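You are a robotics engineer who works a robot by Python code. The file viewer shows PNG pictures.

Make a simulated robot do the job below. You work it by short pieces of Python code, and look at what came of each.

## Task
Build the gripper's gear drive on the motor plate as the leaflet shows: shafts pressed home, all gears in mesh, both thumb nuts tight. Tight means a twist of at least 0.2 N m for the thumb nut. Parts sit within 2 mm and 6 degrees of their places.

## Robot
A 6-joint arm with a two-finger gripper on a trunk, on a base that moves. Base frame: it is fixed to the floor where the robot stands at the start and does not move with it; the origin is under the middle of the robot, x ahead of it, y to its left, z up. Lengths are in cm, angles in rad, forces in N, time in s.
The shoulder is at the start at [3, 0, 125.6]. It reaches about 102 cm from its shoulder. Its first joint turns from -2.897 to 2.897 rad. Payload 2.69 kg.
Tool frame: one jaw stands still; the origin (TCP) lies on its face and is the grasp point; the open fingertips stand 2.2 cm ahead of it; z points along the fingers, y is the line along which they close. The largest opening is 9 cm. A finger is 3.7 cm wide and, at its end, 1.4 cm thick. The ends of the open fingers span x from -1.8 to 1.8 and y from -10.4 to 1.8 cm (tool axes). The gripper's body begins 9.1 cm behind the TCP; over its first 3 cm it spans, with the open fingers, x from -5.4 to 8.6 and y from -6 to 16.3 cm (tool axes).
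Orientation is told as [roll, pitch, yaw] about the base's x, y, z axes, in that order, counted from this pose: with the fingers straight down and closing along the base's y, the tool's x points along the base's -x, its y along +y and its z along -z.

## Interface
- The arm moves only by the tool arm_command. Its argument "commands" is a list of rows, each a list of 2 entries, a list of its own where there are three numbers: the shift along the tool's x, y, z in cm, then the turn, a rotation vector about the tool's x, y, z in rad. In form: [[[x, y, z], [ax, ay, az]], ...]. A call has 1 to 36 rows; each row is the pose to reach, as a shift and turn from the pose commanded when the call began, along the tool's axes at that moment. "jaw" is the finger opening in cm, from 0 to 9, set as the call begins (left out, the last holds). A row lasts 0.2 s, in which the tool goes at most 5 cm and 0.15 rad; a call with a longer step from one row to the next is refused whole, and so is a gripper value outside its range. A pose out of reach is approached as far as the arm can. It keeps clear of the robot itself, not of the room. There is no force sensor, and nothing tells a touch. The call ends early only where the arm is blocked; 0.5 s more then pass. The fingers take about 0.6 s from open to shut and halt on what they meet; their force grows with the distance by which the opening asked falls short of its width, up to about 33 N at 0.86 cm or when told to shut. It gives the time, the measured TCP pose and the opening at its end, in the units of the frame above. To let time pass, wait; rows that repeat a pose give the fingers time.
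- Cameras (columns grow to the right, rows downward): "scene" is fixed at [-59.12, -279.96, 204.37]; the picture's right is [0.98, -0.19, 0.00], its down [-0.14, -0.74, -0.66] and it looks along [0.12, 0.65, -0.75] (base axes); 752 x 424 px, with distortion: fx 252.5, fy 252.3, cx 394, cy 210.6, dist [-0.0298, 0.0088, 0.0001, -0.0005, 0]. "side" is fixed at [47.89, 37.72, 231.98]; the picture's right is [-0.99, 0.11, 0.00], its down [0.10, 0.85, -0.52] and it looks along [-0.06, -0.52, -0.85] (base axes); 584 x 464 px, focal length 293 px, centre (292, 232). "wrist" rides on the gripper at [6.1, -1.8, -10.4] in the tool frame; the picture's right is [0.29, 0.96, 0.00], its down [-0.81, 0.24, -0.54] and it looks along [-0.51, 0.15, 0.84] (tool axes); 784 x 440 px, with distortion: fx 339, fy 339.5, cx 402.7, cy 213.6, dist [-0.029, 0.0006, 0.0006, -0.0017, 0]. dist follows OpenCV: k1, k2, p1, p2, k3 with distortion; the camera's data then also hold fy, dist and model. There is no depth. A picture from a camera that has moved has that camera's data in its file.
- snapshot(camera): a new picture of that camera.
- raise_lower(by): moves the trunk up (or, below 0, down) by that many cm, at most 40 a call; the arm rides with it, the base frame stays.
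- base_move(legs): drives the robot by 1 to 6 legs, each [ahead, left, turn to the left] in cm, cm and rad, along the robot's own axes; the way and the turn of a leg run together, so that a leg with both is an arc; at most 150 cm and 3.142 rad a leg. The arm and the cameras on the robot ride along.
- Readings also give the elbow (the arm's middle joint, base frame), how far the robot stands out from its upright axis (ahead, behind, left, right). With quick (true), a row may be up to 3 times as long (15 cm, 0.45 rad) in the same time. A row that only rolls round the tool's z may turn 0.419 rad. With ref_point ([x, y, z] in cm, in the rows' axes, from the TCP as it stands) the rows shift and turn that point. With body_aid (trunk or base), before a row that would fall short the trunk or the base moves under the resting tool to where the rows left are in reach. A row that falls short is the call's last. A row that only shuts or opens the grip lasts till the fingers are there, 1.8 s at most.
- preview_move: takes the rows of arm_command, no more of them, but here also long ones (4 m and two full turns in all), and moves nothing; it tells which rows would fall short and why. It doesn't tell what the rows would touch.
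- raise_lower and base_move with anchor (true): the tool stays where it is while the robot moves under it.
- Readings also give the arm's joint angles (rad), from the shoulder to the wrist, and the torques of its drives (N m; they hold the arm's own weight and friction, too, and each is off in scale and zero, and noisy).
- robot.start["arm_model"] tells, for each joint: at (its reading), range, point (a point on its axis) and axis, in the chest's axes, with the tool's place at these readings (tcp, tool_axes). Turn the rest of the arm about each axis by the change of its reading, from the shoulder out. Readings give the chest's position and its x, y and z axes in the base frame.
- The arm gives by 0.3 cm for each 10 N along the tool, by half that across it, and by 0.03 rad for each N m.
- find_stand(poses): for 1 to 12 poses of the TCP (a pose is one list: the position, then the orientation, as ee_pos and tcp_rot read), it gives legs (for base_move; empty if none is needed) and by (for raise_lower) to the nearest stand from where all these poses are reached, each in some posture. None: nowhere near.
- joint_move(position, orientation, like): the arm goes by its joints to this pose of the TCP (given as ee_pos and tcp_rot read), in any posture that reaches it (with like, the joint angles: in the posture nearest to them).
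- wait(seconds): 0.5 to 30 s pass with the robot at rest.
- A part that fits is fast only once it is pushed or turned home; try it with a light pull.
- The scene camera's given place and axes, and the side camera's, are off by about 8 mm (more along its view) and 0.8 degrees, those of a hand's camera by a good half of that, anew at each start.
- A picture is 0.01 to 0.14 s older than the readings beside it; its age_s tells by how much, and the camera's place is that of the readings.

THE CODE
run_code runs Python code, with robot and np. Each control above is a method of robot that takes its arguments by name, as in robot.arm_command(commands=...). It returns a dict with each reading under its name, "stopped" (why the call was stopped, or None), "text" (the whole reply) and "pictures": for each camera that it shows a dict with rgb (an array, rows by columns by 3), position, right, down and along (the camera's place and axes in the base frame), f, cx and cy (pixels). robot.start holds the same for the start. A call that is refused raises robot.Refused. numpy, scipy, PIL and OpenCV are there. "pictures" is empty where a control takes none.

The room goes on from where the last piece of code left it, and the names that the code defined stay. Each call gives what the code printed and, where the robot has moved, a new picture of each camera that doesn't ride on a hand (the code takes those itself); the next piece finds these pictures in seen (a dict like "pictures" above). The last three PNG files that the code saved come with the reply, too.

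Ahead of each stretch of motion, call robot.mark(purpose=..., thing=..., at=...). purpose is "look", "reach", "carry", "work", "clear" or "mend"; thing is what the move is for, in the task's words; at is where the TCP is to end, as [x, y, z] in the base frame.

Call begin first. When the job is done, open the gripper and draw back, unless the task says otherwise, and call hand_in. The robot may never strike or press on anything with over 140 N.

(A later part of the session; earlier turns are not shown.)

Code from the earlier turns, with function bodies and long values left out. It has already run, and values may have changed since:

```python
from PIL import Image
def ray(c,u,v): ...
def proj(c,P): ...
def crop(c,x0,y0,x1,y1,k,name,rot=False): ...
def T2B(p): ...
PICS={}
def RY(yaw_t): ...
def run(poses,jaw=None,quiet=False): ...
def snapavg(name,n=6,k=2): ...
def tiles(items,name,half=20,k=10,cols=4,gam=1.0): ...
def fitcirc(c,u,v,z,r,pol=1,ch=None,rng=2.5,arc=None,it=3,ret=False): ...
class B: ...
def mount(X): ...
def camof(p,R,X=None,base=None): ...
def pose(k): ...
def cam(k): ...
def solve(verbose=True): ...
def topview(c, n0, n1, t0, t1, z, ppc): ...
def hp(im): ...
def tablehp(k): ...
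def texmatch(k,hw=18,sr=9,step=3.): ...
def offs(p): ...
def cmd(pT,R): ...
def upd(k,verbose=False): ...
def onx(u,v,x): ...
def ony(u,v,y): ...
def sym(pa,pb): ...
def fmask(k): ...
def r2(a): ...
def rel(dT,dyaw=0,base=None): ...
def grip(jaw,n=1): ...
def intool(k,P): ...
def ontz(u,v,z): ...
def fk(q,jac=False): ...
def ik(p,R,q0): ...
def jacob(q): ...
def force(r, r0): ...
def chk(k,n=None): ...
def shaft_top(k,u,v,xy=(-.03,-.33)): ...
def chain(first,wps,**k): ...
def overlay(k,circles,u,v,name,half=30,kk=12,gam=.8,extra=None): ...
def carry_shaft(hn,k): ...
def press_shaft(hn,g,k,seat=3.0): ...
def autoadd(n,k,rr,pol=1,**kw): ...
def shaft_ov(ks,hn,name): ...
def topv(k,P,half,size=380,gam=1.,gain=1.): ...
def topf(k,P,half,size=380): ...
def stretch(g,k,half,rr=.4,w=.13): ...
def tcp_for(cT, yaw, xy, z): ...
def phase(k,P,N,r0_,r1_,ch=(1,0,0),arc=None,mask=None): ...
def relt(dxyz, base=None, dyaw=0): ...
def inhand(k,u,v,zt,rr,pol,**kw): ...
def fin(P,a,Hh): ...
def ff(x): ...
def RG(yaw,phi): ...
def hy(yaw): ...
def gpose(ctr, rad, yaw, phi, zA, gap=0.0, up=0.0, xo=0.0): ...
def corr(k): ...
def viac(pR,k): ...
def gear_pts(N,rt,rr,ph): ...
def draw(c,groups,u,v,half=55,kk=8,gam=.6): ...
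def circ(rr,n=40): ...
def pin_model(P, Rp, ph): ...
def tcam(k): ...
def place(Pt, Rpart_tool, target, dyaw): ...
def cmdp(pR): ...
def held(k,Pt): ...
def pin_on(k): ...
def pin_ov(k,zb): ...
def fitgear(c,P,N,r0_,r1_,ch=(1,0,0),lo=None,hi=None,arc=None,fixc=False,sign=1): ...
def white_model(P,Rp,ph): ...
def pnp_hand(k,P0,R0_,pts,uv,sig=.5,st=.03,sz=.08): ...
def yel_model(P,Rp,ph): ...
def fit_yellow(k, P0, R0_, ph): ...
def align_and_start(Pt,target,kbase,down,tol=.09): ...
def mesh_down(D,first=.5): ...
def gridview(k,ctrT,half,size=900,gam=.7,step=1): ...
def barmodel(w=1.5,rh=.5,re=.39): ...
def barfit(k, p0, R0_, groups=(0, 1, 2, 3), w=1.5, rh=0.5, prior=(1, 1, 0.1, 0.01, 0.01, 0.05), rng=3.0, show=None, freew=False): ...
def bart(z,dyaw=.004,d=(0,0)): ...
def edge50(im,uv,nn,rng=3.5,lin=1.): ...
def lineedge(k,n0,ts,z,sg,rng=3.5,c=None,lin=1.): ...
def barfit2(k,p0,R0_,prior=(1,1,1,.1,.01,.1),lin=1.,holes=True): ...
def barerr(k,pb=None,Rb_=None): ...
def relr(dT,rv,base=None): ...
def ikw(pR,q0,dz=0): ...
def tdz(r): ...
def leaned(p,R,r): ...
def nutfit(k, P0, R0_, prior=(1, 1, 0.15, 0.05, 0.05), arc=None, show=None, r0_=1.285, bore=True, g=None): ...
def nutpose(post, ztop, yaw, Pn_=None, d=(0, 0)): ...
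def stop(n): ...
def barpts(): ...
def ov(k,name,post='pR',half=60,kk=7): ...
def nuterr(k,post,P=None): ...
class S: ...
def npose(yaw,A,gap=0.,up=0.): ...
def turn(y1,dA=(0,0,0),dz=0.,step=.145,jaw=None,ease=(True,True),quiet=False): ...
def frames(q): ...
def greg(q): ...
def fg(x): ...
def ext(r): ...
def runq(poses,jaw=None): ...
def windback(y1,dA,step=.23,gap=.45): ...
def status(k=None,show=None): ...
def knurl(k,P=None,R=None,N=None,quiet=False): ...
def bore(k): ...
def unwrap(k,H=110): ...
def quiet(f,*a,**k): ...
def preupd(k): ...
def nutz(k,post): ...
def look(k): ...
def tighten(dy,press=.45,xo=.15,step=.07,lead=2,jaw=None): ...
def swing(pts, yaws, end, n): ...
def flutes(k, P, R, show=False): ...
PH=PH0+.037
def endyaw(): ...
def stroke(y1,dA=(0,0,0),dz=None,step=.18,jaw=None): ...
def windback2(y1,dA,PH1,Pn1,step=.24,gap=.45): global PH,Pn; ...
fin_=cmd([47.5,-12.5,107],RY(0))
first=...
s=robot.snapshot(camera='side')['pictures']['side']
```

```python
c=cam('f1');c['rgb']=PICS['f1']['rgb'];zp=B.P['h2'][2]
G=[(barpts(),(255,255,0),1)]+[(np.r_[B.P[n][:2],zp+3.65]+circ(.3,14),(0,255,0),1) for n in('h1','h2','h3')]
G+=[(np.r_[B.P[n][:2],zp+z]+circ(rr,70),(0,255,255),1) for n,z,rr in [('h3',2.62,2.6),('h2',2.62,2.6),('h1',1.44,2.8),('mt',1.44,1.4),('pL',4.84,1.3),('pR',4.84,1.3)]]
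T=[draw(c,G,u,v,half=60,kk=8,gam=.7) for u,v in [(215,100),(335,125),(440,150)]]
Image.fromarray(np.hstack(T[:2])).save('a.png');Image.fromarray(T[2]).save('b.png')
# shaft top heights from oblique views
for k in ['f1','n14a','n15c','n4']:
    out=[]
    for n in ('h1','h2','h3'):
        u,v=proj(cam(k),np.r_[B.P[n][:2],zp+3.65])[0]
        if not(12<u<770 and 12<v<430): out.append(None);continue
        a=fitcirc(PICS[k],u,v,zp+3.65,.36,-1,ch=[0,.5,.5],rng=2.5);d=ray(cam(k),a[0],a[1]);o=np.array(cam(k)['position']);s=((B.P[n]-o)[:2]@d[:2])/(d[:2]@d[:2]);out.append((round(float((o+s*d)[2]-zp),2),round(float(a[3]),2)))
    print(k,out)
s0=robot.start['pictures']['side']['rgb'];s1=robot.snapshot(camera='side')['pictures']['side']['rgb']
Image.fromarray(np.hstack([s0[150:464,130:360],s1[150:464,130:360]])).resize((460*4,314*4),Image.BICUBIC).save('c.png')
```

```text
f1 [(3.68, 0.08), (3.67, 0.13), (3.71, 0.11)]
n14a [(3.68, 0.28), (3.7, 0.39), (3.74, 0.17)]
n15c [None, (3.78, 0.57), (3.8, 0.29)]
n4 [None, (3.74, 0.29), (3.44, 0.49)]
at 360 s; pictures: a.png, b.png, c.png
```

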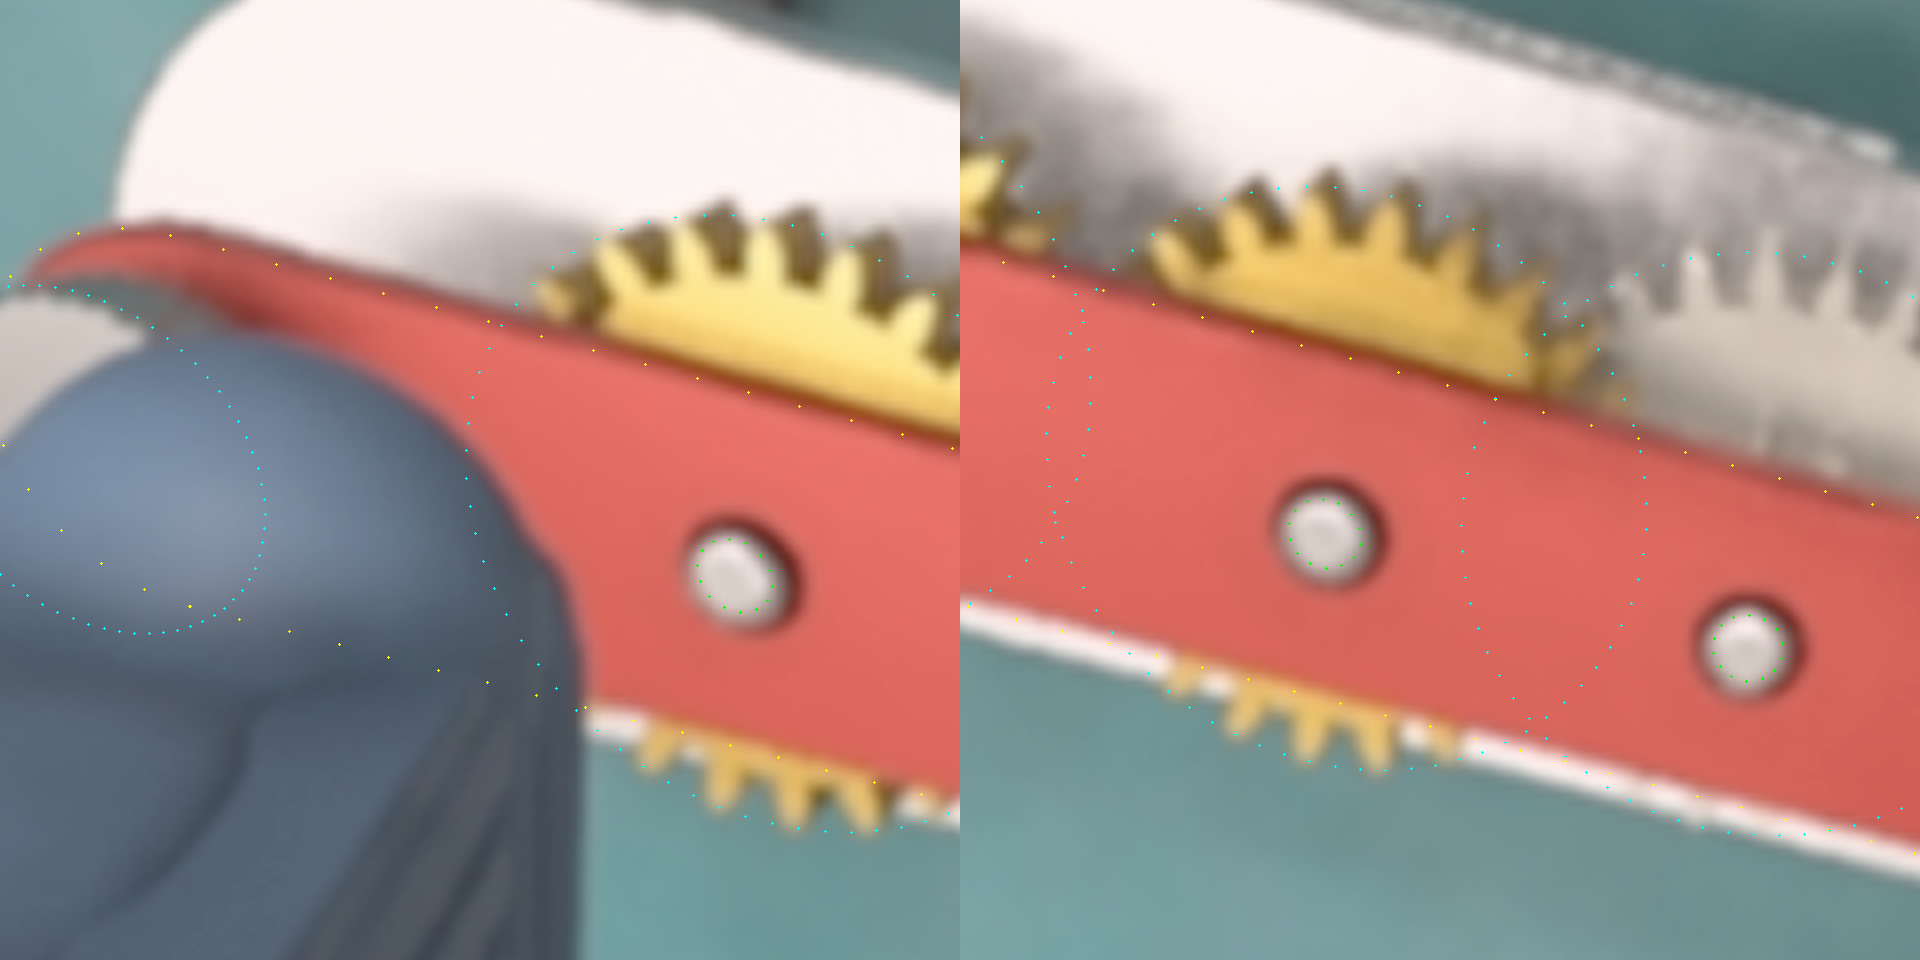

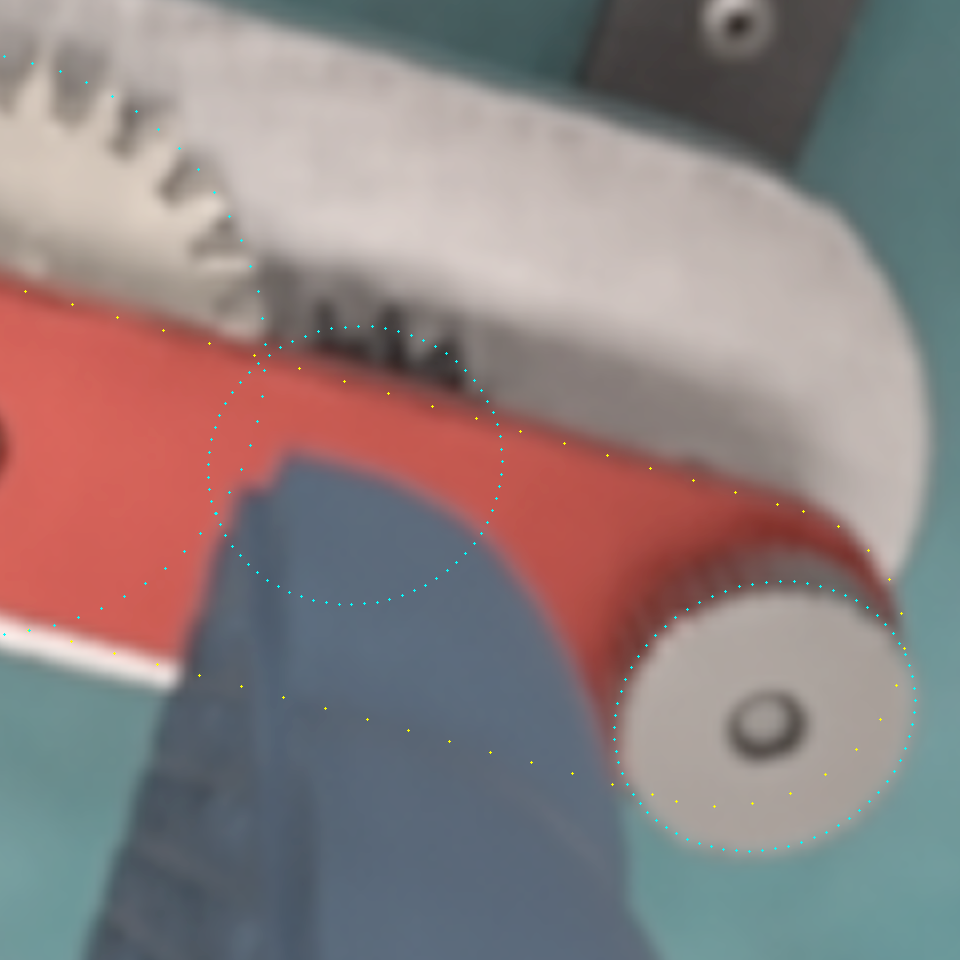

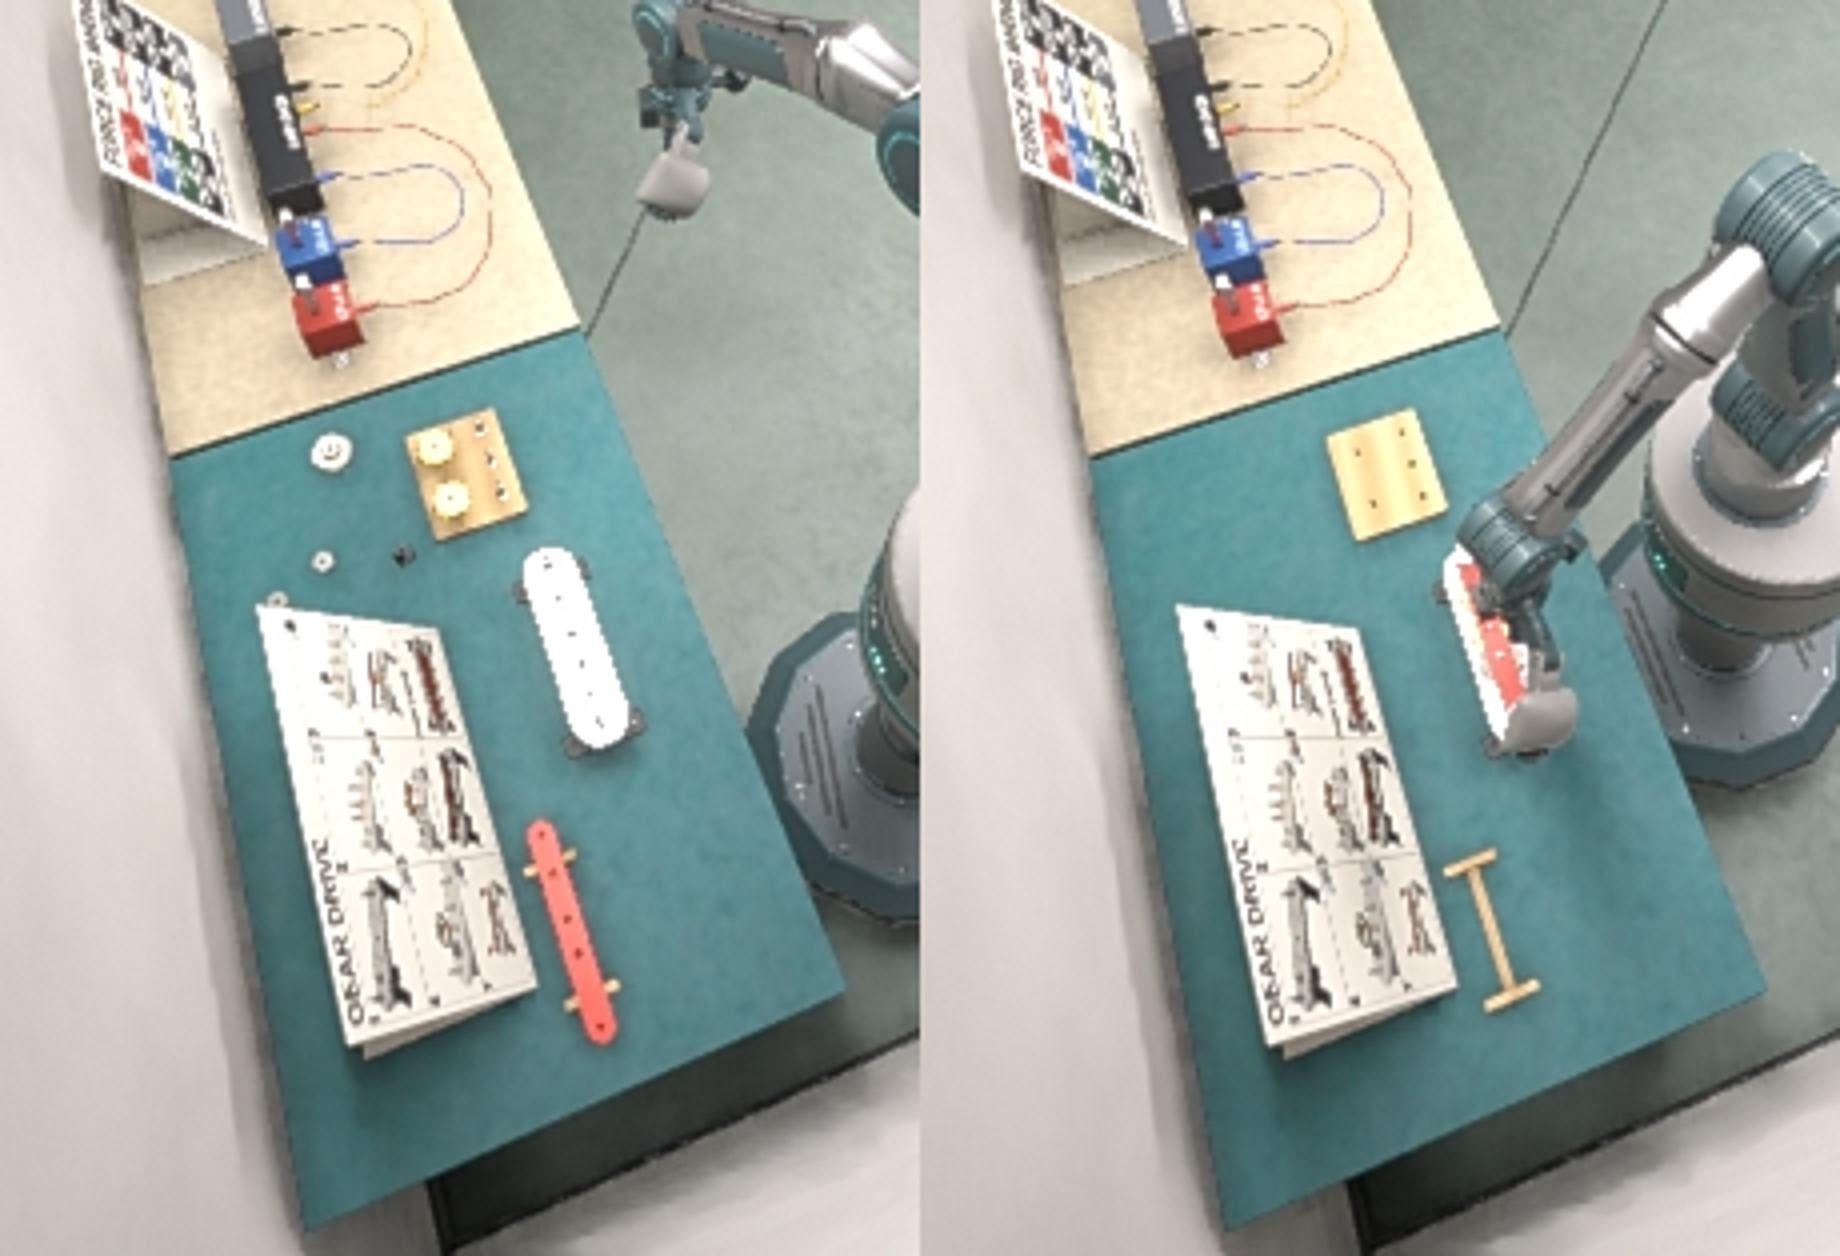

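Request:
hand_in()

```text
Handed in.
```

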